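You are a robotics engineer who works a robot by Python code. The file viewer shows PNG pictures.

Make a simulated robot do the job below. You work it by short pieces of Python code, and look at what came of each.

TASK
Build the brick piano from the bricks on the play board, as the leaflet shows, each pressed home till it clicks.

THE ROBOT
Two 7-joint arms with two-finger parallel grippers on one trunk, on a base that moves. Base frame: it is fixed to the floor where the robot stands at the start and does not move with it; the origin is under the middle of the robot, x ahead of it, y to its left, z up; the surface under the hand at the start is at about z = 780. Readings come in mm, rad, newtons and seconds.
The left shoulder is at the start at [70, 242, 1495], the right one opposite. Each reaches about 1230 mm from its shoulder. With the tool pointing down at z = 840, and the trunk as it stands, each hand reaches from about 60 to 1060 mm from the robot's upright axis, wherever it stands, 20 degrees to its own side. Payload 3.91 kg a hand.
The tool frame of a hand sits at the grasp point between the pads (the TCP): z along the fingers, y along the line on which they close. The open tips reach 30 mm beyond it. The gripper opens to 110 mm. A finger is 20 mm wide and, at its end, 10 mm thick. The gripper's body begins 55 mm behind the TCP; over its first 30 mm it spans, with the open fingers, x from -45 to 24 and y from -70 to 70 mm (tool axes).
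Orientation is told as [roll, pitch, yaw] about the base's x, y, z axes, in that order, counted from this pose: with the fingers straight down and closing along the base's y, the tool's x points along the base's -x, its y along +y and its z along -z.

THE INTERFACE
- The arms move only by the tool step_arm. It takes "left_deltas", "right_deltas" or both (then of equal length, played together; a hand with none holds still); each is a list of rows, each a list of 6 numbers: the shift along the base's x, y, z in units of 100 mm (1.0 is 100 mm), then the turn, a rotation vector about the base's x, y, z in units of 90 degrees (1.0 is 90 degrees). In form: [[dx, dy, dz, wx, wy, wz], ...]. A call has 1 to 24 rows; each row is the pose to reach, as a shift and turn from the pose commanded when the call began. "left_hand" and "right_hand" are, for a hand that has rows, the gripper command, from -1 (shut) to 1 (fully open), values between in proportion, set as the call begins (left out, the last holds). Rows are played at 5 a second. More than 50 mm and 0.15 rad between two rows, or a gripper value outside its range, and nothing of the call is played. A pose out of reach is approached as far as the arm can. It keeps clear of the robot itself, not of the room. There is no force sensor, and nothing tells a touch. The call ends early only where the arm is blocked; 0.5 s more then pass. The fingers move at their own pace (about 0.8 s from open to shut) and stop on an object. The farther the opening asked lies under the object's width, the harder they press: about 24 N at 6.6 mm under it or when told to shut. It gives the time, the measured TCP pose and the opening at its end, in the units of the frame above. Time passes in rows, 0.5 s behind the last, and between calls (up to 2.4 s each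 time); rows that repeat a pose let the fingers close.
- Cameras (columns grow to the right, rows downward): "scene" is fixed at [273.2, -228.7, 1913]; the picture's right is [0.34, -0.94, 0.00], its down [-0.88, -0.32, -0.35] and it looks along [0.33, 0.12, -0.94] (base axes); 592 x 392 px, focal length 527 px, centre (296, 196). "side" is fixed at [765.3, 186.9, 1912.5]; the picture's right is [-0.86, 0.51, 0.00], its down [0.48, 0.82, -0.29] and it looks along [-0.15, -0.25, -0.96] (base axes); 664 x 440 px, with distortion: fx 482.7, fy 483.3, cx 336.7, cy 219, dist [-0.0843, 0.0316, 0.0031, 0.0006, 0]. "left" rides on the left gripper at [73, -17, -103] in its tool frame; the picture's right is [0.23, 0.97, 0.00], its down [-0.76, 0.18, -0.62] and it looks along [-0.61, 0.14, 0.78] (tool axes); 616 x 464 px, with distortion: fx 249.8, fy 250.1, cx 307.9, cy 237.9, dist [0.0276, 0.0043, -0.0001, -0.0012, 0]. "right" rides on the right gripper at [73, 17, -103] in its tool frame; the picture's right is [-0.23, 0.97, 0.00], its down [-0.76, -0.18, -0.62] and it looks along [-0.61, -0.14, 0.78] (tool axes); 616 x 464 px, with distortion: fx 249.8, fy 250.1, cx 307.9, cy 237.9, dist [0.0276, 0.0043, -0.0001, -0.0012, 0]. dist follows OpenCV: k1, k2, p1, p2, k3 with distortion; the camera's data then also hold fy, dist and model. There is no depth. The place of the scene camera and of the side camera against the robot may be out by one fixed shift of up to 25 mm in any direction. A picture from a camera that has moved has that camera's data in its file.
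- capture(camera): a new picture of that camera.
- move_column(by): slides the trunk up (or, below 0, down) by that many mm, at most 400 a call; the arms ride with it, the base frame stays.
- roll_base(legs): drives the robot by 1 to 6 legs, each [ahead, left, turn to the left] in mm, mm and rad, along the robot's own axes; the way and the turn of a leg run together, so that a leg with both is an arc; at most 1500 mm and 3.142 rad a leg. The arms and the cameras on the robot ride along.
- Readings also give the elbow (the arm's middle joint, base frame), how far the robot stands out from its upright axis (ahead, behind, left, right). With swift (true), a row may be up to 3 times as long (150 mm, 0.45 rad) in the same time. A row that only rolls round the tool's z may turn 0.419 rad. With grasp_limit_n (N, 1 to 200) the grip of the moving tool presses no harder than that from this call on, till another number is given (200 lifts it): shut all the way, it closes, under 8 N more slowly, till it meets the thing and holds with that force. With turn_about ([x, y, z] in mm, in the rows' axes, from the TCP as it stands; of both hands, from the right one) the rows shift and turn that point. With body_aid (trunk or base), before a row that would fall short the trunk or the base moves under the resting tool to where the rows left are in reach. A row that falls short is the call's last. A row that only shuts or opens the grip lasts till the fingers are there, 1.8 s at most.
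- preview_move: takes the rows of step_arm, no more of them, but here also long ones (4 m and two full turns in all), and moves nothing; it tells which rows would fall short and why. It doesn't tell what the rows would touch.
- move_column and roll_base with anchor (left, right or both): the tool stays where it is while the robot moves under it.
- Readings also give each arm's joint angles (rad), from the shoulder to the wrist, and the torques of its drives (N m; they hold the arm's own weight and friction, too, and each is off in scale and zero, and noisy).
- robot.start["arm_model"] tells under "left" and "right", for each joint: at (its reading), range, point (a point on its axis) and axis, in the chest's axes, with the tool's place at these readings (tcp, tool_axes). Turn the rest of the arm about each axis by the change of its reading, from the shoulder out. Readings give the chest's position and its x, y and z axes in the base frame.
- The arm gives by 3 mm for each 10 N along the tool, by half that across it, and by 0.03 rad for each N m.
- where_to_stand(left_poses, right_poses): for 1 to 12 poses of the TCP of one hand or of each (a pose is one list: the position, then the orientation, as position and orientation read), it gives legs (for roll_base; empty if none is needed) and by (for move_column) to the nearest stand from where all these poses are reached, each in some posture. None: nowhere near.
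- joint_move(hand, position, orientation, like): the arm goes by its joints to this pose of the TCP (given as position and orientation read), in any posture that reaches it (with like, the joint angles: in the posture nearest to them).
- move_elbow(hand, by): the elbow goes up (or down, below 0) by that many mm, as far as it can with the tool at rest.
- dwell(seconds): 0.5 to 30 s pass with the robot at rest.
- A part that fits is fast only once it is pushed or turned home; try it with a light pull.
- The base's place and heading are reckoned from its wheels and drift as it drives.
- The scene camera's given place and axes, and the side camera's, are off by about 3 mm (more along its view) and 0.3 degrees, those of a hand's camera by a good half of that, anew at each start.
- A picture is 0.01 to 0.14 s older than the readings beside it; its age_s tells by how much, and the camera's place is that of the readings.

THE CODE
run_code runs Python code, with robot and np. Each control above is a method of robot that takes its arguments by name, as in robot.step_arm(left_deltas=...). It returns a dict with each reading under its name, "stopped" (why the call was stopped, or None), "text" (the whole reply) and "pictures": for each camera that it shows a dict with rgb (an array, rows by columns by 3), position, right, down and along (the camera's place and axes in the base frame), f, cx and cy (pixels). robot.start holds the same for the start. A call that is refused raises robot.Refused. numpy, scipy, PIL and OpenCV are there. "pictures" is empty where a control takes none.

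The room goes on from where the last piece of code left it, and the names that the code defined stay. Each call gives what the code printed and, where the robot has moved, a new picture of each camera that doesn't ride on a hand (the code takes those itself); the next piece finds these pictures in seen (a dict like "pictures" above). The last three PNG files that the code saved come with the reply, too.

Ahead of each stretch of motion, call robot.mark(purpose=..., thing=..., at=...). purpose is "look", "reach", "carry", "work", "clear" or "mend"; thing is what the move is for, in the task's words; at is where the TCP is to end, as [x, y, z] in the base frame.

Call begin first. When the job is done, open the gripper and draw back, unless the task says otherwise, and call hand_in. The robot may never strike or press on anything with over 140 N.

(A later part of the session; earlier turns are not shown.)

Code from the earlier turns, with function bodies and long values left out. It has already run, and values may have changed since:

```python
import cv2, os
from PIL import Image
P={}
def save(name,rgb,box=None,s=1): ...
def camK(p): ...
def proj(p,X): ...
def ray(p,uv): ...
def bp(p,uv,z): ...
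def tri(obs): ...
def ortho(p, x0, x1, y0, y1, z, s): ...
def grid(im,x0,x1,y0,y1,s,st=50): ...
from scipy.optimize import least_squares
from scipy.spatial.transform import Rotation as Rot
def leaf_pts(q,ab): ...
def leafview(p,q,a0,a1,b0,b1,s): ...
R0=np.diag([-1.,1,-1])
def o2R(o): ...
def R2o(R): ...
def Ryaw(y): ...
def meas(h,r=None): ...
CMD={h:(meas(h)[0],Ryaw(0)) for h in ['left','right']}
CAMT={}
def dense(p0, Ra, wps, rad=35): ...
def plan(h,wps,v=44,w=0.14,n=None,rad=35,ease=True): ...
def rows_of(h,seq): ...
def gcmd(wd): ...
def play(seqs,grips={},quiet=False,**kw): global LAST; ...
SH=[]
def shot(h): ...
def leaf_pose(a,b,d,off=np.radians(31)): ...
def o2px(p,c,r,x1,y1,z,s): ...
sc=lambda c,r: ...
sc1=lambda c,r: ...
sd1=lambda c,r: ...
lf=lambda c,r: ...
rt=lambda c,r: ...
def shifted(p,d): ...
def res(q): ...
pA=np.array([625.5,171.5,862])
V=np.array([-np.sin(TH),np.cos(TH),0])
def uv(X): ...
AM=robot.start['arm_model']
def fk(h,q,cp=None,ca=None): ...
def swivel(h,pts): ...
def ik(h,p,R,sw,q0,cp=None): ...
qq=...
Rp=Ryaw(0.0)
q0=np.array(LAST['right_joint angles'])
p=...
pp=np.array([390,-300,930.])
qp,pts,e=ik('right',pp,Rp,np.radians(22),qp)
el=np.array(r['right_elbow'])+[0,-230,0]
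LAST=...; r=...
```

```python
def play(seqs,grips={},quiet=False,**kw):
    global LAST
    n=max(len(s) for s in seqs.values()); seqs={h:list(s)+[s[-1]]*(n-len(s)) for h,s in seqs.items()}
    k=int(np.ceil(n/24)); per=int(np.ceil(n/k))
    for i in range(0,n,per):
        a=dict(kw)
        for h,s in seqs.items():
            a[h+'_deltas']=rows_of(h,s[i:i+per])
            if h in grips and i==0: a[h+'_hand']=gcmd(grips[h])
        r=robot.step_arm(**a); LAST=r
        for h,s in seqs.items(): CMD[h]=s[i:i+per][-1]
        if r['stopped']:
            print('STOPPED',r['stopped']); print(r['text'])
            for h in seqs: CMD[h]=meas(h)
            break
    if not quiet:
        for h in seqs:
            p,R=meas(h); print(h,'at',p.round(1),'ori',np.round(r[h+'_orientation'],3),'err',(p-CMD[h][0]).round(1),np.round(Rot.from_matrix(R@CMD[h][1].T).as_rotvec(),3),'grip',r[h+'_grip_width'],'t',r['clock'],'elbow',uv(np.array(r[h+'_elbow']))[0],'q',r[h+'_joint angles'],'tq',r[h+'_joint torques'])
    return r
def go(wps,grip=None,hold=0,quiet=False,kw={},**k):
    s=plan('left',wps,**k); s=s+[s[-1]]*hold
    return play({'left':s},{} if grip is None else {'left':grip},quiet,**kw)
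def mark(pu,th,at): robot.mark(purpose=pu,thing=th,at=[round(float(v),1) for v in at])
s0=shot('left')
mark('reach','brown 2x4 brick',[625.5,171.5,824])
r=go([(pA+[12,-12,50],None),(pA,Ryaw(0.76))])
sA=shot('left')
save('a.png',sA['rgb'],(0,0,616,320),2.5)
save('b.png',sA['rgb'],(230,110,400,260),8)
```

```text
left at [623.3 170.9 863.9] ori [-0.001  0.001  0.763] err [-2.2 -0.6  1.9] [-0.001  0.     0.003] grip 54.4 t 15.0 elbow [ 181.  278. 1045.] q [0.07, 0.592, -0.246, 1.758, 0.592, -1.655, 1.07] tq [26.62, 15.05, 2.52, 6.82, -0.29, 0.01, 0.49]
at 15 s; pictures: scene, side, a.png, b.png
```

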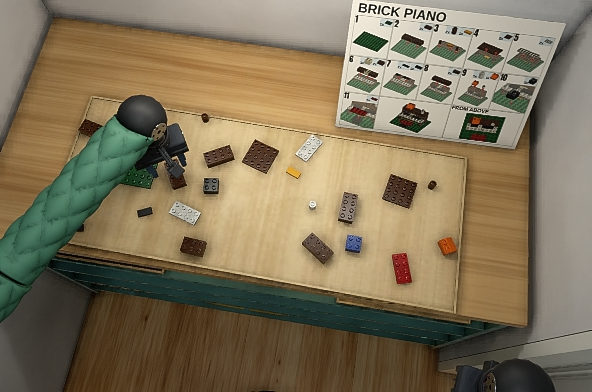

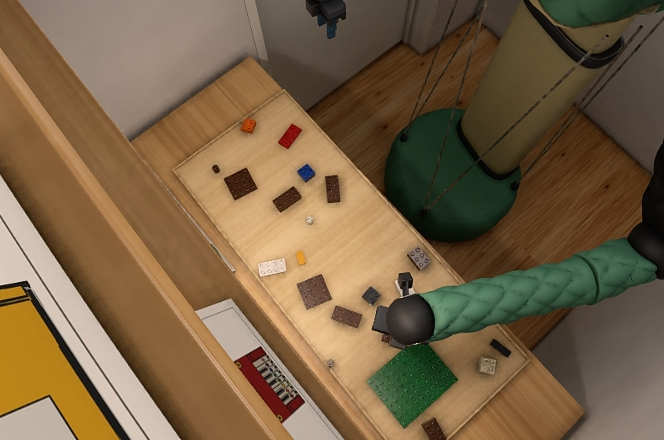

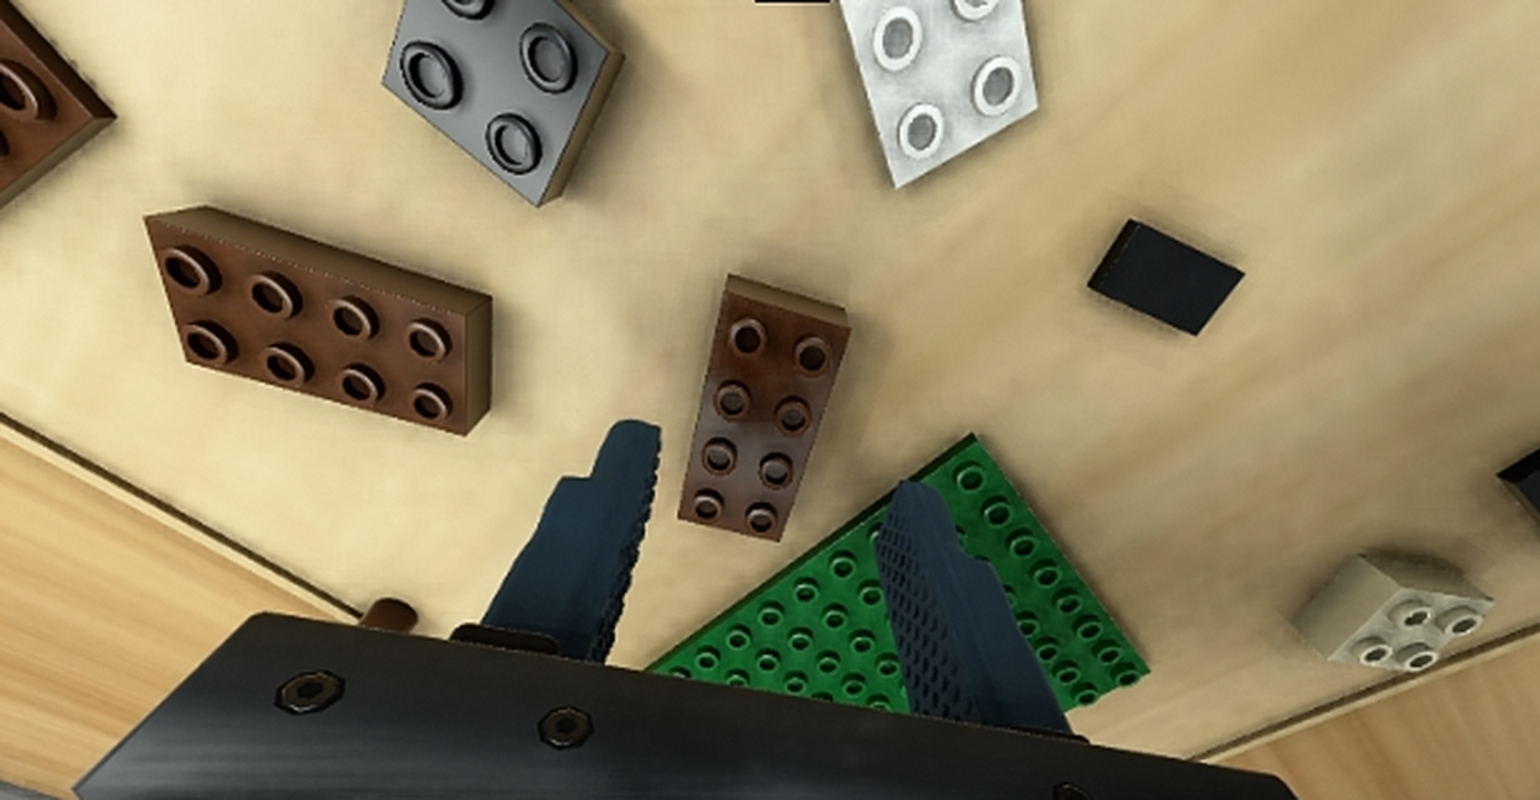

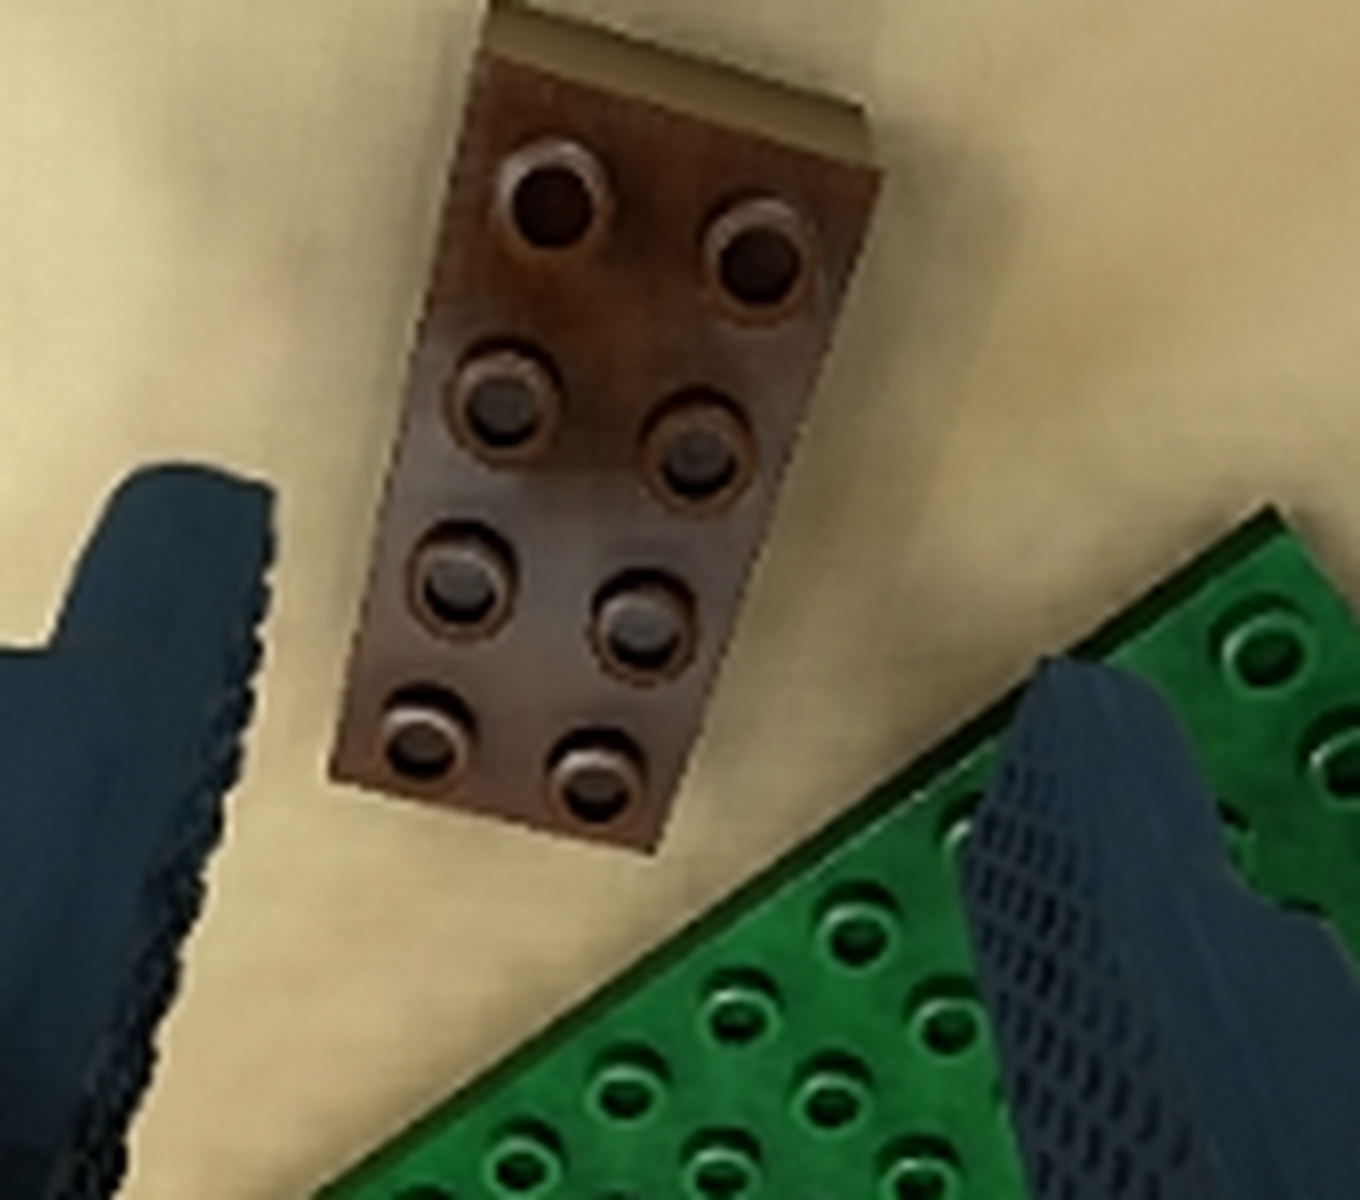

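```python
import time
from scipy.ndimage import gaussian_filter, binary_dilation, binary_erosion
DIM=dict(sh=4.5,ro=4.7,ri=3.2,gap=0.15,ph=6.4,bh=19.2,rr=7.8,lip=3.2)
def T_(R=None,t=(0,0,0)):
    T=np.eye(4); T[:3,3]=t
    if R is not None: T[:3,:3]=R
    return T
def Rz(a): return Rot.from_rotvec([0,0,a]).as_matrix()
def Tp(x,y,z,a=0): return T_(Rz(a),(x,y,z))
inv=np.linalg.inv
def Tcam(p):
    _,_,R,t=camK(p); return T_(R.T,t)
def part(kind,nx,ny,col=''): return dict(kind=kind,nx=nx,ny=ny,col=col)
def hgt(pt): return DIM['ph'] if pt['kind'] in('plate','tile') else DIM['bh']
_RAY={}
def rays(p,ss=3):
    key=(p['f'],p['cx'],ss)
    if key not in _RAY:
        H,W=p['rgb'].shape[:2]; K,d,_,_=camK(p)
        u=(np.arange(W*ss)+.5)/ss-.5; v=(np.arange(H*ss)+.5)/ss-.5
        g=np.stack(np.meshgrid(u,v),-1).reshape(-1,1,2)
        n=cv2.undistortPoints(g,K,d).reshape(H*ss,W*ss,2)
        _RAY[key]=np.concatenate([n,np.ones((H*ss,W*ss,1))],-1).astype(np.float32)
    return _RAY[key]
def cproj(p,Xc):
    q=dict(p); q.update(position=np.zeros(3),right=[1,0,0],down=[0,1,0],along=[0,0,1]); return proj(q,Xc)
def convex(o,d,planes):
    tn=np.full(d.shape[:-1],-1e9,np.float32); tf=np.full(d.shape[:-1],1e9,np.float32); lb=np.zeros(d.shape[:-1],np.int16)
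    for k,(n,c) in enumerate(planes):
        n=np.asarray(n,np.float32); dn=d@n; dn=np.where(np.abs(dn)<1e-7,1e-7,dn); t=np.float32(c-o@n)/dn
        en=dn<0; m=en&(t>tn); tn=np.where(m,t,tn); lb[m]=k+1; tf=np.where(~en,np.minimum(tf,t),tf)
    hit=(tn<tf)&(tn>0)
    return np.where(hit,tn,np.inf),np.where(hit,lb,0)
def boxpl(x0,x1,y0,y1,z0,z1): return [((0,0,1),z1),((1,0,0),x1),((-1,0,0),-x0),((0,1,0),y1),((0,-1,0),-y0),((0,0,-1),-z0)]
def cyl(o,d,cx,cy,r,z0,z1):
    t1=(z1-o[2])/d[...,2]; t0=(z0-o[2])/d[...,2]
    ax=o[0]+t1*d[...,0]-cx; ay=o[1]+t1*d[...,1]-cy; ex=(t0-t1)*d[...,0]; ey=(t0-t1)*d[...,1]
    r1=np.hypot(ax,ay); r0=np.hypot(ax+ex,ay+ey); A=ex*ex+ey*ey+1e-9; B=ax*ex+ay*ey; D=B*B-A*(r1*r1-r*r)
    s=(-B-np.sqrt(np.maximum(D,0)))/A; side=(r1>r)&(D>0)&(s>=0)&(s<=1)
    t=np.where(r1<=r,t1,np.where(side,t1+s*(t0-t1),np.inf))
    return t,r1,r0,side
def cast(pt,T,D):
    Ti=inv(T); o=Ti[:3,3].astype(np.float32); d=D@Ti[:3,:3].T.astype(np.float32)
    h=hgt(pt); a=pt['nx']*8-DIM['gap']; b=pt['ny']*8-DIM['gap']; k=pt['kind']
    if k=='round':
        t,r1,r0,side=cyl(o,d,0,0,DIM['rr'],0,h); lb=np.where(side,2,np.where(np.isfinite(t),1,0)).astype(np.int16)
    else:
        pl=boxpl(-a,a,-b,b,0,h)
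        if k=='slope': pl=pl+[((0,-(h-DIM['lip']),b),b*h)]
        t,lb=convex(o,d,pl)
    if k!='tile':
        tm=(h+DIM['sh']/2-o[2])/d[...,2]; nx,ny=pt['nx'],pt['ny']
        cx=(np.clip(np.floor((o[0]+tm*d[...,0])/16+nx/2),0,nx-1)+.5-nx/2)*16
        cy=(np.clip(np.floor((o[1]+tm*d[...,1])/16+ny/2),1 if k=='slope' else 0,ny-1)+.5-ny/2)*16
        ts,r1,r0,side=cyl(o,d,cx,cy,DIM['ro'],h,h+DIM['sh'])
        ls=np.where(side,8,np.where(r1>DIM['ri'],9,np.where(r0>DIM['ri'],10,11)))
        m=(ts<t)&(ts>0); t=np.where(m,ts,t); lb=np.where(m,ls,lb)
    return t,lb
def corners(pt):
    a,b=pt['nx']*8,pt['ny']*8
    return np.array([[x,y,z,1] for x in(-a,a) for y in(-b,b) for z in(0,hgt(pt)+DIM['sh'])],float)
def bbox(p,pt,T,m):
    c=(corners(pt)@T.T)[:,:3]; u=cproj(p,c); H,W=p['rgb'].shape[:2]
    return [int(np.clip(u[:,0].min()-m,0,W)),int(np.clip(u[:,1].min()-m,0,H)),int(np.clip(u[:,0].max()+m+1,0,W)),int(np.clip(u[:,1].max()+m+1,0,H))]
TTC=T_(CAMT['left'][1].T,CAMT['left'][0])   # tool <- camera
def handmask(p,m=1.5):
    D=rays(p,1)@TTC[:3,:3].T.astype(np.float32); o=TTC[:3,3]; g=p['grip']/2; M=np.zeros(D.shape[:2],bool)
    for bx in [(-10-m,10+m,g-m*.6,g+10+m,-60,30+m),(-11-m,11+m,g-m*.6,g+17+m,-60,9),(-12-m,12+m,g-m*.6,g+21+m,-60,-20)]:
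        for s in(1,-1):
            y0,y1=sorted((s*bx[2],s*bx[3])); M|=np.isfinite(convex(o,D,boxpl(bx[0],bx[1],y0,y1,bx[4],bx[5]))[0])
    M|=np.isfinite(convex(o,D,boxpl(-45,25,-75,75,-100,-52))[0]); M[300:]=True; M[:3]=True
    return M
def render(p,items,roi,ss=3,base=None):
    D=rays(p,ss); x0,y0,x1,y1=roi
    if base is None: Z=np.full(((y1-y0)*ss,(x1-x0)*ss),np.inf,np.float32); L=np.zeros(Z.shape,np.int16)
    else: Z,L=base[0].copy(),base[1].copy()
    for i,pt,T in items:
        b=bbox(p,pt,T,2); b=[max(b[0],x0),max(b[1],y0),min(b[2],x1),min(b[3],y1)]
        if b[2]<=b[0] or b[3]<=b[1]: continue
        t,lb=cast(pt,T,D[b[1]*ss:b[3]*ss,b[0]*ss:b[2]*ss]); sl=(slice((b[1]-y0)*ss,(b[3]-y0)*ss),slice((b[0]-x0)*ss,(b[2]-x0)*ss))
        m=t<Z[sl]; Z[sl][m]=t[m]; L[sl][m]=(lb+12*i)[m]
    return Z,L
def dT(x): return T_(Rot.from_rotvec(np.asarray(x[3:6])).as_matrix(),x[:3])
def fit(p,group,T0,dof=(0,1,2,5),others=(),sig=(2.0,1.0,0.5,0.5),dims=(),mask=True,ss=3,loc=7.,extra=None,verbose=False):
    # group: [(part,T group<-part)], T0: camera<-group, others: [(part,T camera<-part)]
    T=T0.copy(); img=np.asarray(p['rgb']).astype(np.float32); HM=handmask(p) if mask else np.zeros(img.shape[:2],bool)
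    if extra is not None: HM=HM|extra
    ng=len(group); size=max(max(pt['nx'],pt['ny'])*8 for pt,_ in group)
    for sg in sig:
        bs=np.array([bbox(p,pt,T@Tg,6+2*sg) for pt,Tg in group]); roi=[bs[:,0].min(),bs[:,1].min(),bs[:,2].max(),min(bs[:,3].max(),300 if mask else 999)]
        x0,y0,x1,y1=roi; w,h=x1-x0,y1-y0
        base=render(p,[(ng+i,pt,To) for i,(pt,To) in enumerate(others)],roi,ss)
        rend=lambda TT:render(p,[(i,pt,TT@Tg) for i,(pt,Tg) in enumerate(group)],roi,ss,base)[1]
        gb=lambda a,s:cv2.GaussianBlur(a,(0,0),s)
        I=img[y0:y1,x0:x1]; I=gb(I,sg) if sg>0.5 else I; sm=np.hypot(sg if sg>.5 else 0,0.4)
        ok=~binary_dilation(HM[y0:y1,x0:x1],iterations=int(np.ceil(sg)))
        for it in range(3):
            L=rend(T); labs=np.unique(L)
            def cov(L): return np.stack([gb(cv2.resize((L==l).astype(np.float32),(w,h),interpolation=cv2.INTER_AREA),sm) for l in labs],-1)
            C=cov(L); own=C[...,(labs>0)&(labs<12*ng)].sum(-1)>0.02; m=binary_dilation(own,iterations=3)&ok
            if m.sum()<30: return T,dict(bad=True)
            A=C[m]; c0=np.linalg.solve(A.T@A+0.3*np.eye(len(labs)),A.T@I[m]+0.3*I[m].mean(0))
            F=np.broadcast_to(c0.astype(np.float32),(h,w)+c0.shape).copy(); mf=m.astype(np.float32)
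            den=[gb(C[...,k]*mf,loc)+2e-3 for k in range(len(labs))]
            for _ in range(4):
                E=(I-np.einsum('hwk,hwkc->hwc',C,F))*mf[...,None]
                for k in range(len(labs)): F[:,:,k]+=gb(E*C[...,k:k+1],loc)/den[k][...,None]
            syn=lambda C:np.einsum('hwk,hwkc->hwc',C,F)
            S=syn(C); e=(I-S)[m].ravel(); J=[]
            for k in dof:
                st=0.35 if k<2 else (0.6 if k==2 else 0.5/size); x=np.zeros(6); x[k]=st
                J.append(((syn(cov(rend(T@dT(x))))-syn(cov(rend(T@dT(-x)))))[m]/(2*st)).ravel())
            for k in dims:
                v=DIM[k]; DIM[k]=v+.25; a=syn(cov(rend(T))); DIM[k]=v-.25; b=syn(cov(rend(T))); DIM[k]=v; J.append(((a-b)[m]/.5).ravel())
            J=np.array(J).T; wt=1/(1+(e/25)**2)**.5; Hs=(J*wt[:,None]).T@J; dx=np.linalg.solve(Hs+1e-6*np.diag(np.diag(Hs))+1e-9*np.eye(len(Hs)),(J*wt[:,None]).T@e)*1.3
            x=np.zeros(6); x[list(dof)]=dx[:len(dof)]; T=T@dT(x)
            for k,v in zip(dims,dx[len(dof):]): DIM[k]+=float(v)
            if verbose: print(sg,x.round(3),round(e.std(),2))
            if np.abs(x[:3]).max()<0.03 and np.abs(x[3:]).max()*size<0.04 and not dims: break
    return T,dict(rms=round(float(e.std()),1),sd=np.sqrt(np.diag(inv(Hs)))*e.std()*2,S=S,I=I,m=m,roi=roi,last=x)
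def overlay(p,items,box,s=6,name='a.png',mask=True):
    x0,y0,x1,y1=box; im=cv2.resize(np.asarray(p['rgb'])[y0:y1,x0:x1],None,fx=s,fy=s,interpolation=cv2.INTER_CUBIC)
    L=render(p,[(i,pt,T) for i,(pt,T) in enumerate(items)],box,s)[1]; L=np.where(np.isin(L%12,(10,11)),L//12*12+10,L)
    e=np.zeros(L.shape,bool); e[1:]|=L[1:]!=L[:-1]; e[:,1:]|=L[:,1:]!=L[:,:-1]
    if mask: e&=~np.kron(handmask(p,0)[y0:y1,x0:x1],np.ones((s,s),bool))
    im=im.copy(); im[e]=(0.45*im[e]+0.55*np.array([255,0,255])).astype(np.uint8)
    if name: Image.fromarray(im).save(name)
    return im
def desc(T): return np.r_[T[:3,3].round(2),Rot.from_matrix(T[:3,:3]).as_euler('xyz').round(4)].tolist()
B24=part('brick',4,2); Cw=Tcam(sA); t0=time.time()
TA,inf=fit(sA,[(B24,np.eye(4))],inv(Cw)@Tp(625.5,171.5,786,.76),sig=(4,3,2,1,.5),verbose=False); print(desc(Cw@TA),inf['rms'],inf['sd'].round(3),time.time()-t0)
TB,inf=fit(sA,[(B24,np.eye(4))],inv(Cw)@Tp(699,96,786,-.88),sig=(4,3,2,1,.5)); print(desc(Cw@TB),inf['rms'],inf['sd'].round(3))
BP=part('plate',10,8)
TG,inf=fit(sA,[(BP,np.eye(4))],inv(Cw)@Tp(645,289,786,.157),sig=(3,2,1,.5)); print(desc(Cw@TG),inf['rms'],inf['sd'].round(3),time.time()-t0)
overlay(sA,[(B24,TA),(B24,TB),(BP,TG)],(40,60,480,300),4)
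```

```text
[625.8, 164.97, 787.7, 0.0, 0.0, 0.7186] 8.2 [0.02  0.008 0.041 0.   ] 4.206979751586914
[693.86, 93.17, 790.29, 0.0, 0.0, -0.8792] 21.1 [0.054 0.054 0.1   0.001]
[645.75, 281.9, 787.7, 0.0, 0.0, 0.1513] 9.0 [0.013 0.024 0.033 0.   ] 15.195183277130127
at 15 s; pictures: a.png
```

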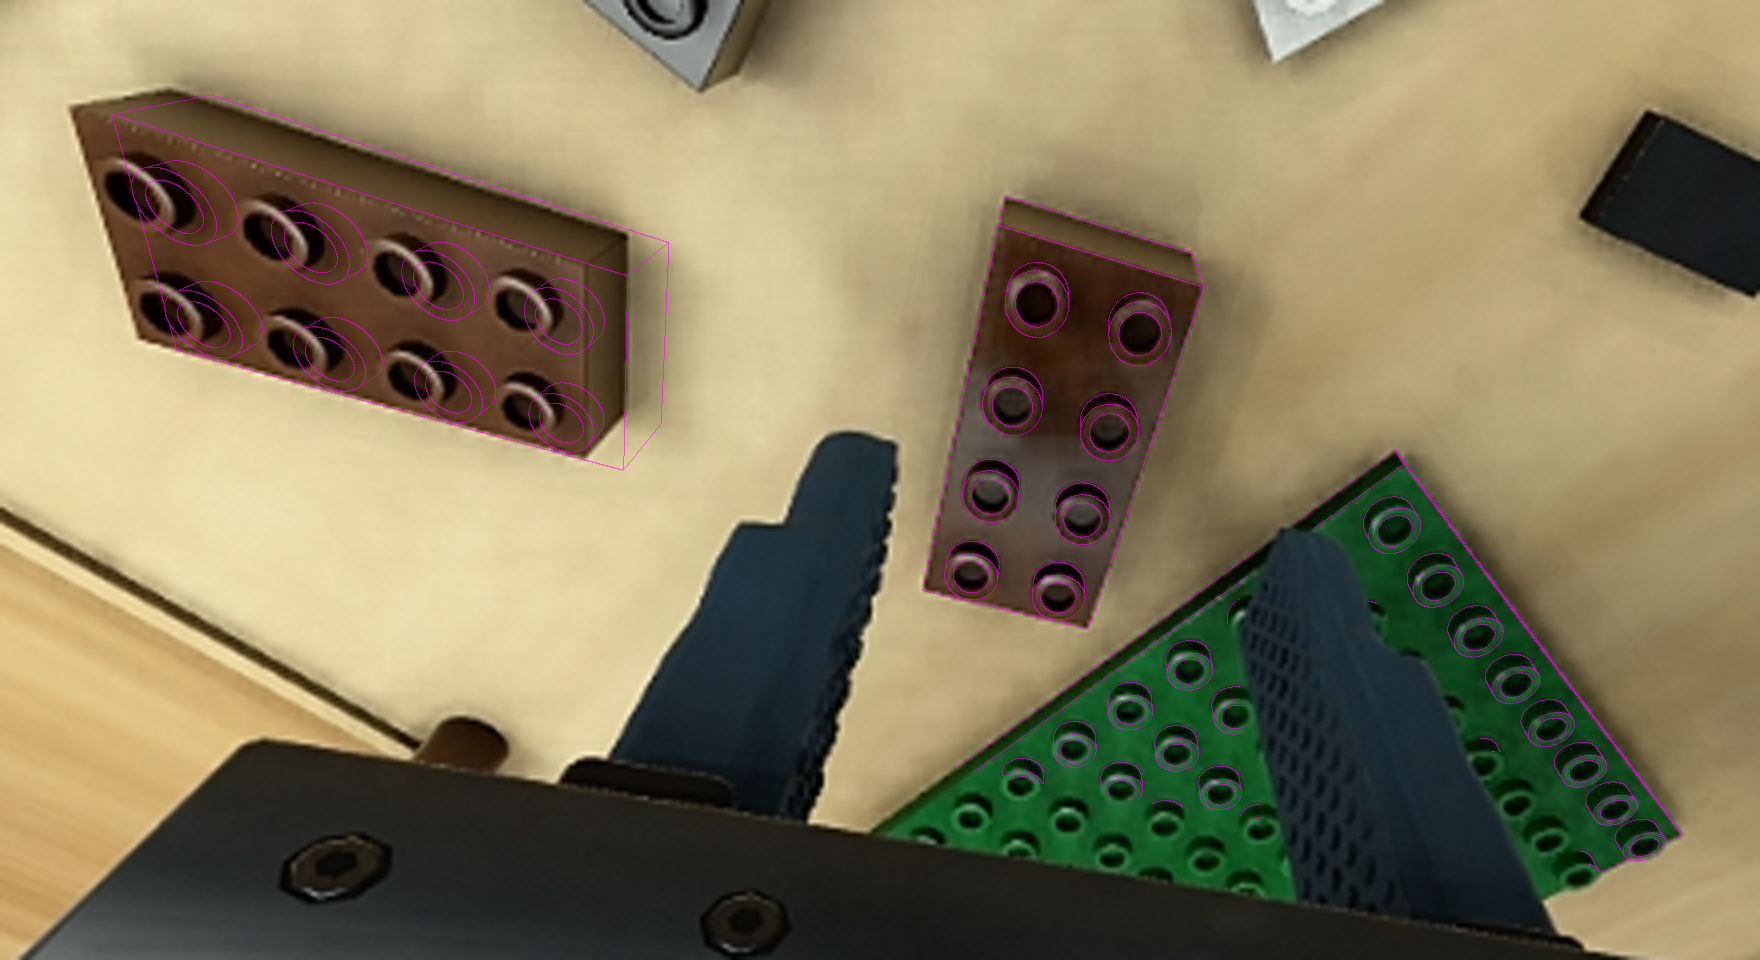

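```python
TB,inf=fit(sA,[(B24,np.eye(4))],inv(Cw)@Tp(699,89,787.7,-.88),sig=(2,1,.5)); print(desc(Cw@TB),inf['rms'])
D0=dict(DIM)
TB2,inf=fit(sA,[(B24,np.eye(4))],TB,sig=(.5,.5),dims=('sh','ro','ri','gap','bh')); print(desc(Cw@TB2),inf['rms'],DIM); DIM.update(D0)
TA2,inf=fit(sA,[(B24,np.eye(4))],TA,sig=(.5,.5),dims=('sh','ro','ri','gap','bh')); print(desc(Cw@TA2),inf['rms'],DIM); DIM.update(D0)
TG2,inf=fit(sA,[(BP,np.eye(4))],TG,sig=(.5,.5),dims=('sh','ro','ri','gap','ph')); print(desc(Cw@TG2),inf['rms'],DIM); DIM.update(D0)
def fingerlines(p,box,s,TT=None):
    TT=TTC if TT is None else TT
    x0,y0,x1,y1=box; im=cv2.resize(np.asarray(p['rgb'])[y0:y1,x0:x1],None,fx=s,fy=s,interpolation=cv2.INTER_CUBIC)
    im=np.clip(255*(im/255.)**.6,0,255).astype(np.uint8); g=p['grip']/2
    for sg in(1,-1):
        for a,b in [((10,g,30),(-10,g,30)),((10,g,30),(10,g,-30)),((-10,g,30),(-10,g,-30)),((10,g,30),(10,g+10,30)),((10,g+10,30),(10,g+10,10))]:
            X=np.linspace(a,b,8)*[1,sg,1]; u=(cproj(p,(np.c_[X,np.ones(8)]@inv(TT).T)[:,:3])-[x0-.5,y0-.5])*s-.5
            cv2.polylines(im,[np.round(u*16).astype(np.int32)],False,(255,0,0),1,cv2.LINE_AA,4)
    return im
P['left']['grip']=110.3
save('a.png',np.vstack([fingerlines(sA,(210,155,410,275),8)]))
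save('b.png',np.hstack([fingerlines(P['left'],(140,145,225,260),9),fingerlines(P['left'],(380,185,465,300),9)]))
```

```text
[699.37, 88.93, 787.54, 0.0, 0.0, -0.8753] 9.0
[699.27, 88.93, 787.5, 0.0, 0.0, -0.8761] 8.1 {'sh': 4.103745428444282, 'ro': 4.674555652141028, 'ri': 3.112531985817815, 'gap': 0.3072341411225581, 'ph': 6.4, 'bh': 19.64473843361986, 'rr': 7.8, 'lip': 3.2}
[625.71, 164.82, 788.07, 0.0, 0.0, 0.7189] 7.6 {'sh': 4.300203865562092, 'ro': 4.649773234634796, 'ri': 3.014337835373617, 'gap': 0.21059678324833517, 'ph': 6.4, 'bh': 19.308905118778522, 'rr': 7.8, 'lip': 3.2}
[645.74, 281.35, 788.84, 0.0, -0.0, 0.1499] 7.8 {'sh': 4.3428065345355265, 'ro': 4.61945623914008, 'ri': 3.104941066459439, 'gap': 0.29205676061716473, 'ph': 5.759378701735134, 'bh': 19.2, 'rr': 7.8, 'lip': 3.2}
at 15 s; pictures: a.png, b.png
```

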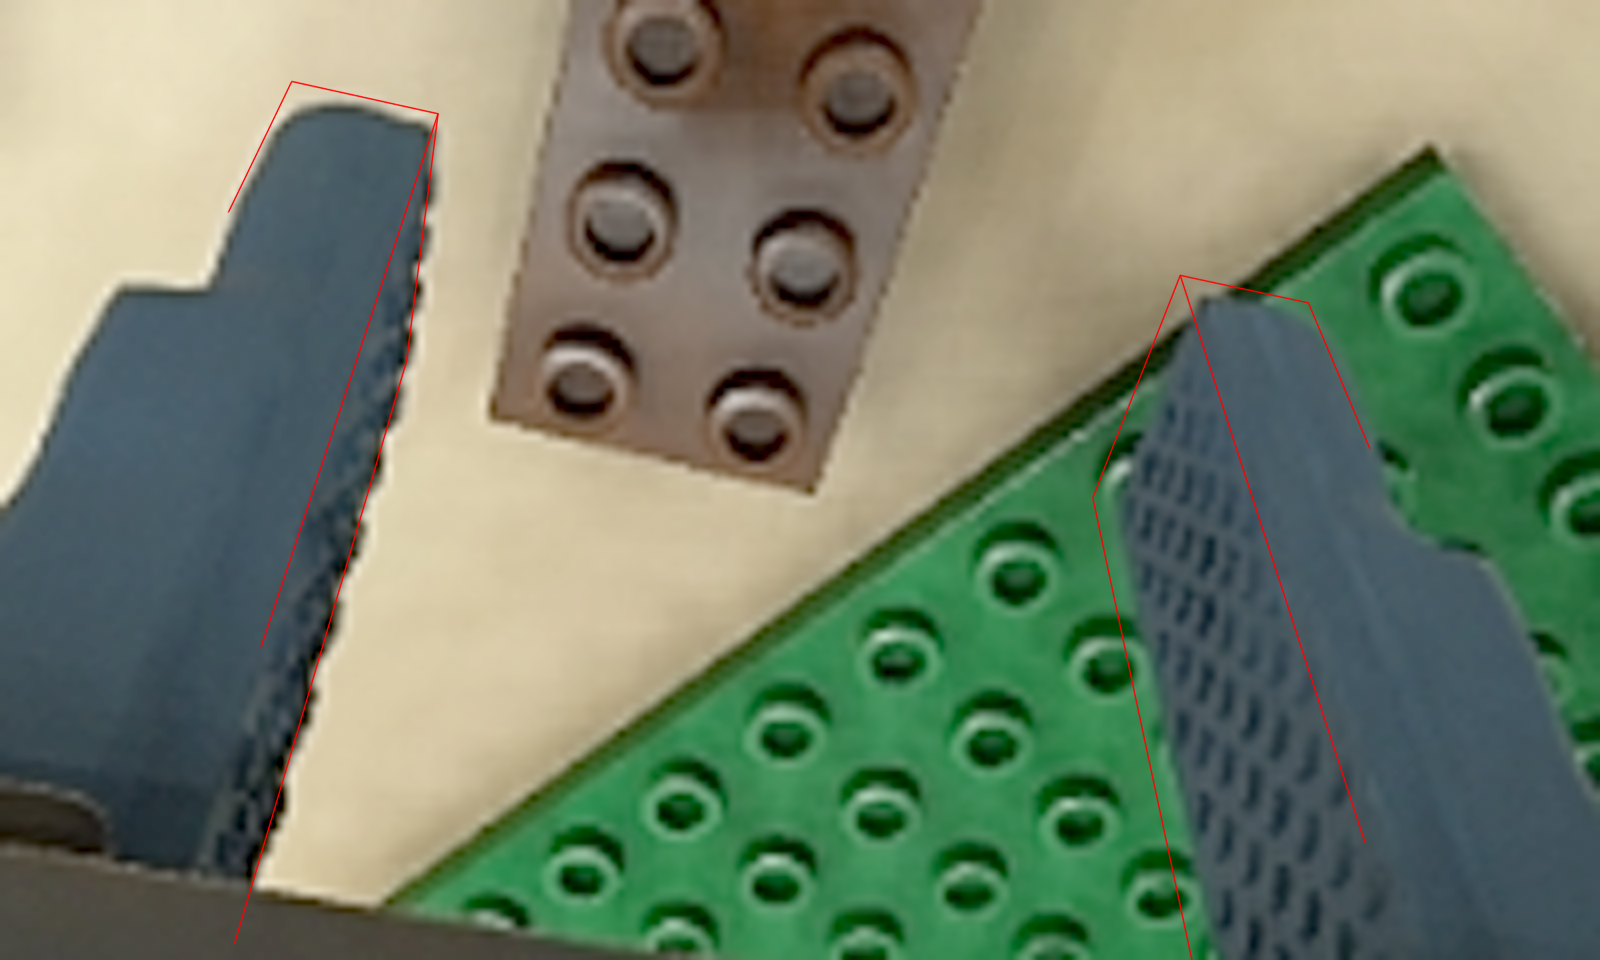

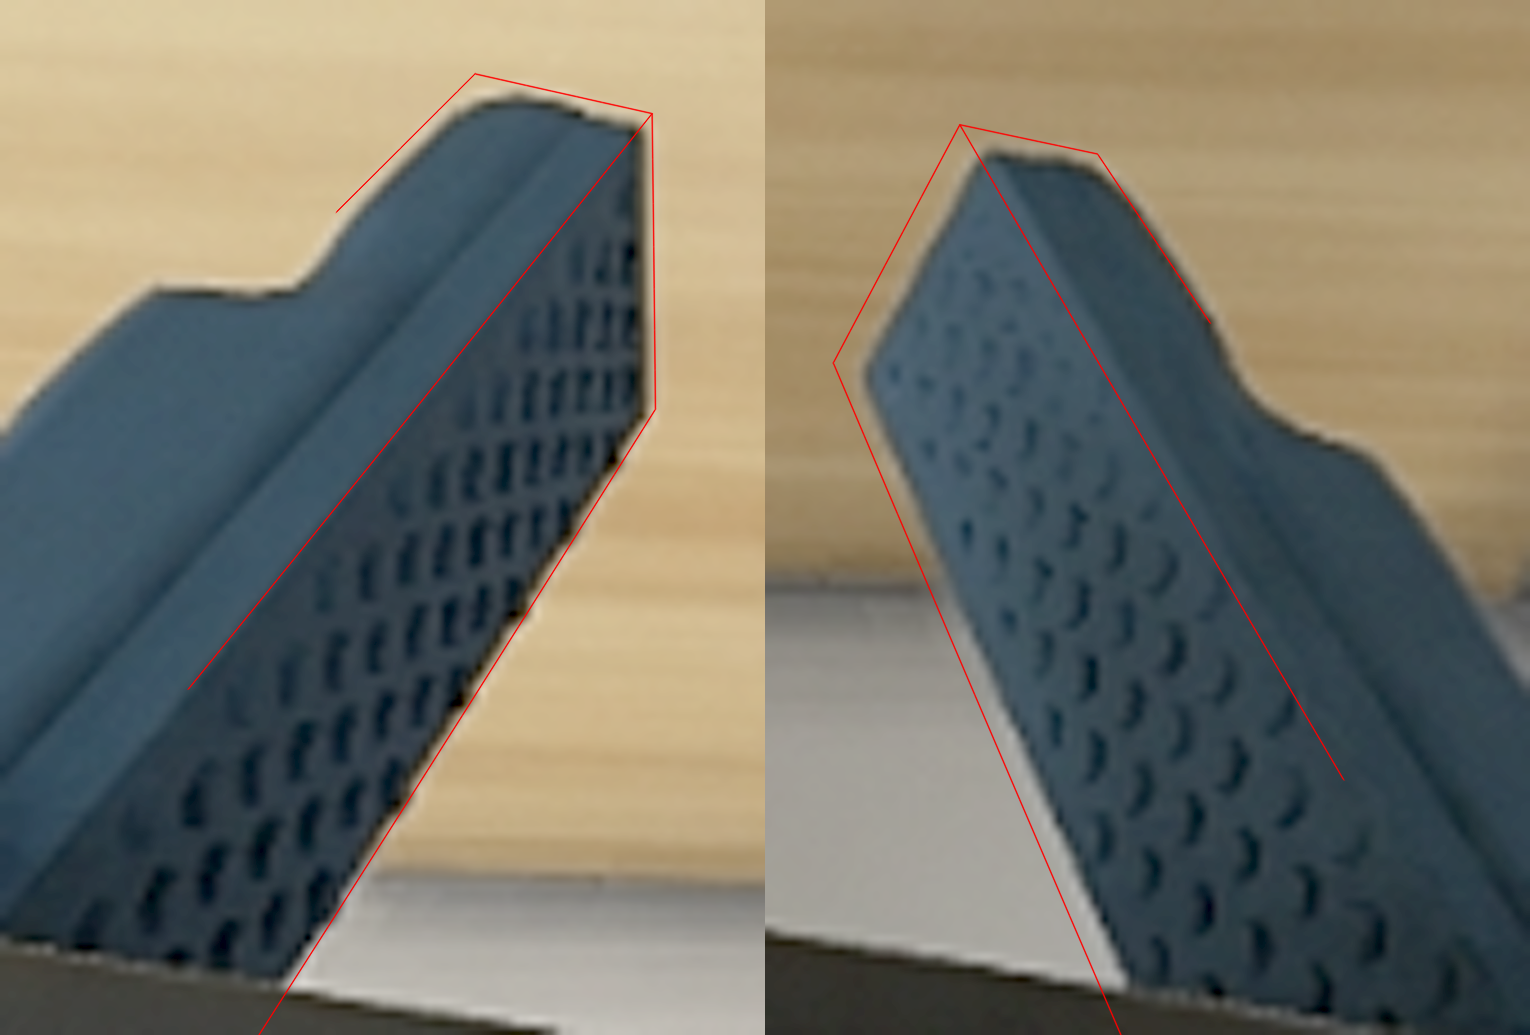

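```python
DIM.update(sh=4.4,ro=4.7,ri=3.1,gap=0.22)
obs=[(110.3,-1,1,np.array([641,131])/9+[139.5,144.5]),(110.3,-1,-1,np.array([644,412])/9+[139.5,144.5]),(110.3,1,1,np.array([220,155])/9+[379.5,184.5]),(110.3,1,-1,np.array([101,372])/9+[379.5,184.5]),
     (54.4,-1,1,np.array([432,128])/8+[209.5,154.5]),(54.4,1,1,np.array([1203,298])/8+[209.5,154.5]),(54.4,1,-1,np.array([1118,503])/8+[209.5,154.5])]
TTC0=T_(CAMT['left'][1].T,CAMT['left'][0])
def mount(x):
    T=TTC0.copy(); T[:3,:3]=Rot.from_rotvec(x[3:6]).as_matrix()@T[:3,:3]; T[:3,3]+=x[:3]; return T
def res(x):
    Ti=inv(mount(x)); r=[(cproj(sA,(Ti@[sx*x[7],sy*(g/2+x[6]),30,1])[:3])-u)/.3 for g,sy,sx,u in obs]
    return np.r_[np.concatenate(r),x[:3]/1.7,x[3:6]/.003,(x[6]-.5)/.7,(x[7]-9.7)/.5]
s=least_squares(res,np.r_[np.zeros(6),.5,10]); print(s.x.round(4),s.fun.round(1),np.sqrt(np.diag(inv(s.jac.T@s.jac))).round(3))
TTC=mount(s.x)
def Ttool(p): return T_(p['tcp'][1],p['tcp'][0])
print(desc(inv(Ttool(sA))@Tcam(sA)),desc(TTC0))
def handmask(p,m=1.2):
    D=rays(p,1)@TTC[:3,:3].T.astype(np.float32); o=TTC[:3,3]; g=p['grip']/2; M=np.zeros(D.shape[:2],bool)
    for bx in [(-10-m,10+m,g-m*.3,g+10+m,-70,30+m),(-10-m,10+m,g,g+16+m,-70,9),(-10-m,10+m,g,g+19+m,-70,-20),(-12-m,12+m,g,g+22+m,-70,-50)]:
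        for s in(1,-1):
            y0,y1=sorted((s*bx[2],s*bx[3])); M|=np.isfinite(convex(o,D,boxpl(bx[0],bx[1],y0,y1,bx[4],bx[5]))[0])
    vv,uu=np.mgrid[:D.shape[0],:D.shape[1]]; M|=vv>243+(uu-103)*0.1587-2*m; M[:3]=True
    return M
im=np.array(sA['rgb']); im[handmask(sA)]//=1; e=handmask(sA); im[e&~binary_erosion(e)]=[255,0,0]; save('a.png',im,(0,100,616,340),2.5)
Cw=Ttool(sA)@TTC
for nm,g,T in (('A',B24,TA),('B',B24,TB),('G',BP,TG)):
    T4,inf=fit(sA,[(g,np.eye(4))],T,sig=(.5,),dof=range(6)); print(nm,desc(Cw@T4),inf['rms'],inf['sd'].round(3))
print('A in tool',desc(TTC@TA))
```

```text
[-1.4470e-01 -7.5110e-01  1.6106e+00  5.0000e-04  2.0000e-04 -1.1000e-03
  9.2590e-01  9.3146e+00] [ 0.   0.2  0.3 -1.1  0.4 -1.6 -0.4  0.3 -0.3  1.  -0.2  0.1  0.2  1.1
 -0.1 -0.4  0.9  0.2  0.1 -0.4  0.6 -0.8] [0.487 0.438 0.606 0.002 0.003 0.002 0.201 0.084]
[71.64, -17.62, -101.51, -0.6708, 0.0001, 1.346] [70.71, -16.49, -102.52, -0.6733, -0.0, 1.3422]
A [626.27, 166.11, 787.85, -0.0079, 0.0017, 0.7232] 7.8 [0.026 0.012 0.042 0.001 0.001 0.   ]
B [700.4, 90.73, 787.1, 0.0038, -0.0037, -0.8722] 8.4 [0.012 0.011 0.018 0.    0.    0.   ]
G [645.74, 283.36, 787.62, 0.0019, -0.0013, 0.1557] 8.4 [0.013 0.021 0.027 0.    0.    0.   ]
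A in tool [0.79, -5.24, 76.65, -3.1405, 0.0032, -3.102]
at 15 s; pictures: a.png
```

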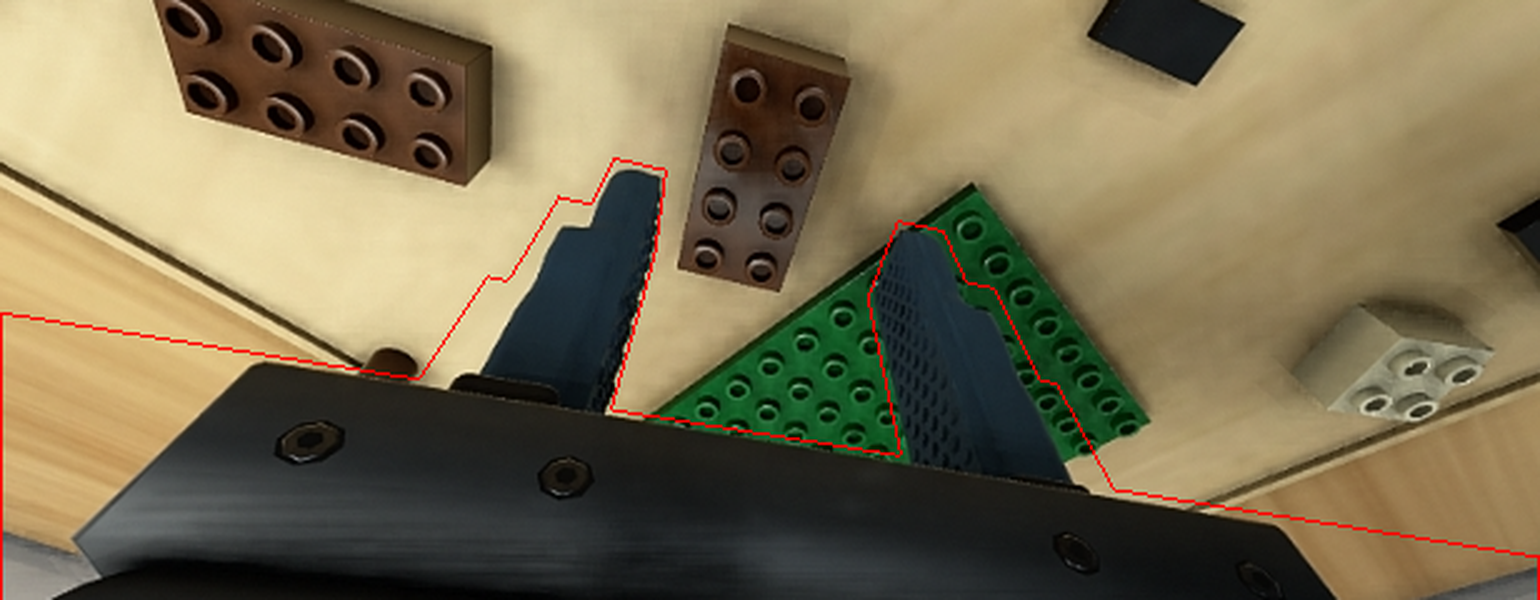

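```python
for p in SH: print(p['cam'],desc(inv(Ttool(p))@Tcam(p)))
def at(X,Y,z,a=0): return Tp((X-5)*16,(Y-4)*16,6.4+z,a)
B23=part('brick',3,2); B22=part('brick',2,2); P44=part('plate',4,4); P24=part('plate',4,2); RND=part('round',1,1); T12=part('tile',2,1); T13=part('tile',3,1); SLP=part('slope',2,2)
STRUCT=[(BP,np.eye(4))]
def Tcmd(): return T_(CMD['left'][1],CMD['left'][0])
def yawof(T): return float(np.arctan2(T[1,0],T[0,0]))
def flat(T): return Tp(*T[:3,3],yawof(T))
def gr(tip,a=0,x=0,y=0): return T_(Rz(a)@R0,(x,y,tip+30))   # part <- tool
def wp(T,dz=0,rad=None,rot=True):
    w=(T[:3,3]+[0,0,dz],T[:3,:3] if rot else None)
    return w if rad is None else w+(rad,)
def level(T):
    return T_(Ryaw(R2o(T[:3,:3])[2]),T[:3,3])
def close(wd,**k): return play({'left':[CMD['left']]},{'left':wd},**k)
# commanded-frame poses
Cc=Tcmd()@TTC
Tg=level(Cc@TA@gr(8)); print(desc(Tg))
BPW=flat(Cc@TG); print('plate',desc(BPW))
r=go([wp(Tg,20,8),wp(Tg)],v=20)
r=close(22)
sg=shot('left')
Th,inf=fit(sg,[(B24,np.eye(4))],inv(TTC)@inv(gr(8)),sig=(2,1,.5),dof=range(6)); print('in hand',desc(inv(TTC@Th)@inv(T_(R0))),inf['rms'],inf['sd'].round(3))
overlay(sg,[(B24,Th)],(220,110,400,290),7)
```

```text
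right [72.22, 16.21, -102.95, -0.6737, 0.0022, 1.7996]
right [72.73, 16.65, -103.67, -0.6754, 0.0013, 1.8]
right [71.94, 15.8, -103.96, -0.6726, -0.0009, 1.8012]
left [72.27, -18.81, -101.61, -0.6734, -0.0009, 1.3413]
right [74.75, 17.17, -103.71, -0.6726, -0.0002, 1.8003]
left [71.84, -16.02, -101.99, -0.6755, 0.0007, 1.3417]
left [71.64, -17.62, -101.51, -0.6708, 0.0001, 1.346]
[628.47, 167.05, 823.35, -3.1416, 0.0, -2.4212]
plate [648.27, 284.13, 785.72, 0.0, 0.0, 0.1531]
left at [626.5 167.2 823.4] ori [0.    0.003 0.727] err [-2.   0.2  0. ] [-0.002  0.002  0.007] grip 54.4 t 15.7 elbow [ 184.  266. 1036.] q [0.075, 0.572, -0.278, 1.688, 0.571, -1.59, 1.023] tq [25.87, 14.76, 2.4, 6.94, -0.42, 0.15, 0.51]
left at [626.  167.5 823.9] ori [-0.006 -0.003  0.725] err [-2.5  0.5  0.5] [-0.003 -0.006  0.005] grip 30.4 t 16.5 elbow [ 181.  268. 1040.] q [0.072, 0.572, -0.278, 1.691, 0.567, -1.585, 1.023] tq [27.18, 13.09, 2.43, 7.67, -0.41, -0.03, 0.54]
in hand [-0.04, -0.0, 37.54, -0.0005, -0.006, 0.0033] 5.0 [0.015 0.016 0.022 0.001 0.    0.   ]
at 17 s; pictures: scene, side, a.png
```

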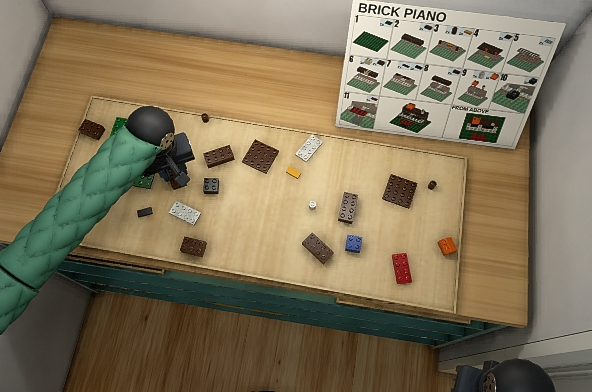

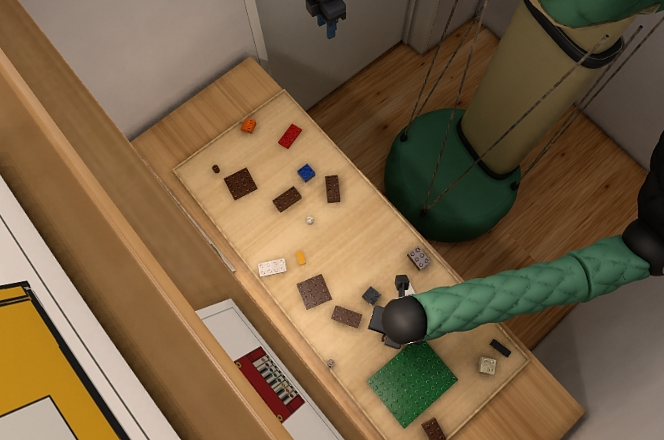

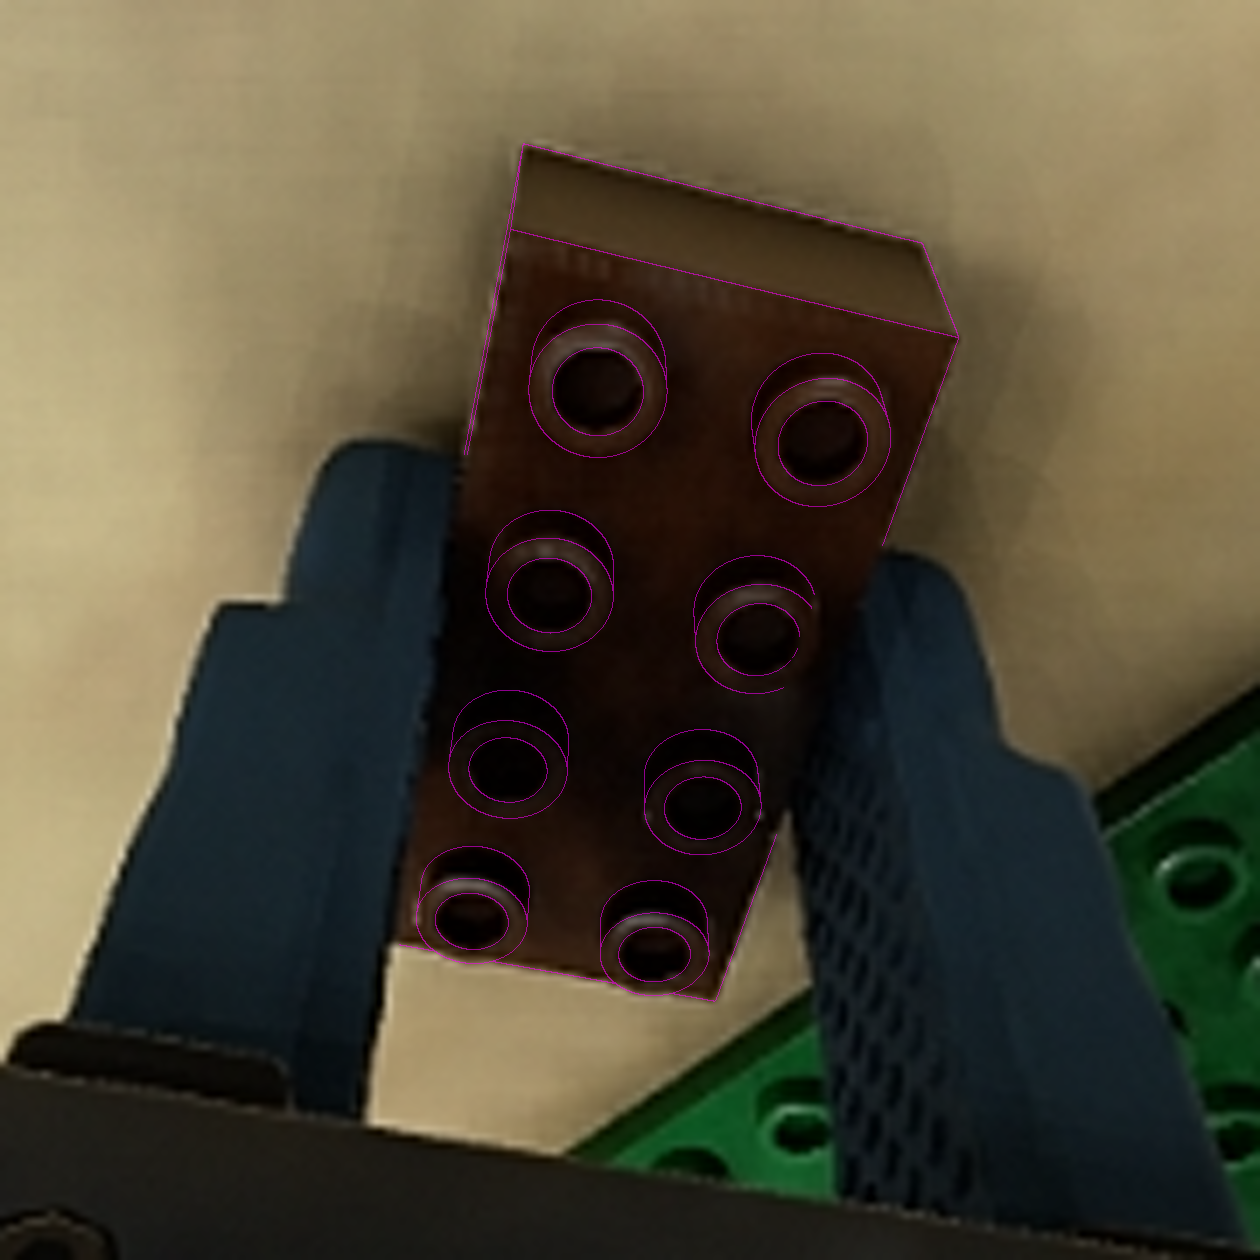

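```python
HELD=dict(pt=B24,T=Th)      # camera <- part
def tool_for(Tgoal,Tw=None):
    # commanded tool pose that puts the held part at Tgoal (plate frame)
    Tw=BPW if Tw is None else Tw
    Ttp=TTC@HELD['T']; Tq=inv(Ttp); Tq=T_(Ryaw(R2o(Tq[:3,:3])[2]),Tq[:3,3])
    T=level(Tw@Tgoal@Tq); T[:3,3]+=(Tw@Tgoal)[:3,3]-(T@Ttp)[:3,3]
    return T
def struct_items(TG): return [(pt,TG@T) for pt,T in STRUCT]
def measure(goal,name='a.png',sig=(1.5,.5),hdof=range(6),box=(130,60,490,300),s=4,hs=(1,.5)):
    global BPW
    p=shot('left'); Cc=Tcmd()@TTC; TG=inv(Cc)@BPW
    TG,i2=fit(p,STRUCT,TG,others=[(HELD['pt'],HELD['T'])],sig=sig[:-1],dof=(0,1,2,5),ss=2)
    TG,i2=fit(p,STRUCT,TG,others=[(HELD['pt'],HELD['T'])],sig=sig[-1:],dof=range(6),ss=2)
    Th,i1=fit(p,[(HELD['pt'],np.eye(4))],HELD['T'],others=struct_items(TG),sig=hs,dof=hdof)
    HELD['T']=Th; E=inv(TG@goal)@Th
    W=Cc@TG; G=W@goal; BPW=flat(G)@inv(goal)
    print('held',desc(inv(TTC@Th)@inv(T_(R0))),i1['rms'],'plate',desc(W),i2['rms']); print('part vs seat',desc(E))
    overlay(p,struct_items(TG)+[(HELD['pt'],Th)],box,s,name)
    return E,p,TG
goal=at(3,6,0); Tt=tool_for(goal); T0=Tcmd()
mark('carry','brown 2x4 brick',Tt[:3,3])
r=go([wp(T0,32,18,False),wp(Tt,28,18),wp(Tt,9)],v=40)
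E,p,TG=measure(goal)
```

```text
left at [611.1 311.  840. ] ori [0.002 0.003 0.16 ] err [-0.9  0.1  1.3] [0.002 0.003 0.004] grip 30.4 t 18.1 elbow [ 183.  376. 1116.] q [0.042, 0.815, -0.276, 1.628, 0.794, -1.452, 0.394] tq [24.45, 22.71, 5.59, 5.22, -0.23, 0.0, 0.54]
held [-0.14, 0.12, 37.83, -0.0086, -0.0028, 0.0053] 4.6 plate [647.43, 283.52, 786.14, -0.0029, 0.0004, 0.1472] 10.8
part vs seat [0.94, 0.43, 8.37, 0.0115, 0.0025, 0.0039]
at 18 s; pictures: scene, side, a.png
```

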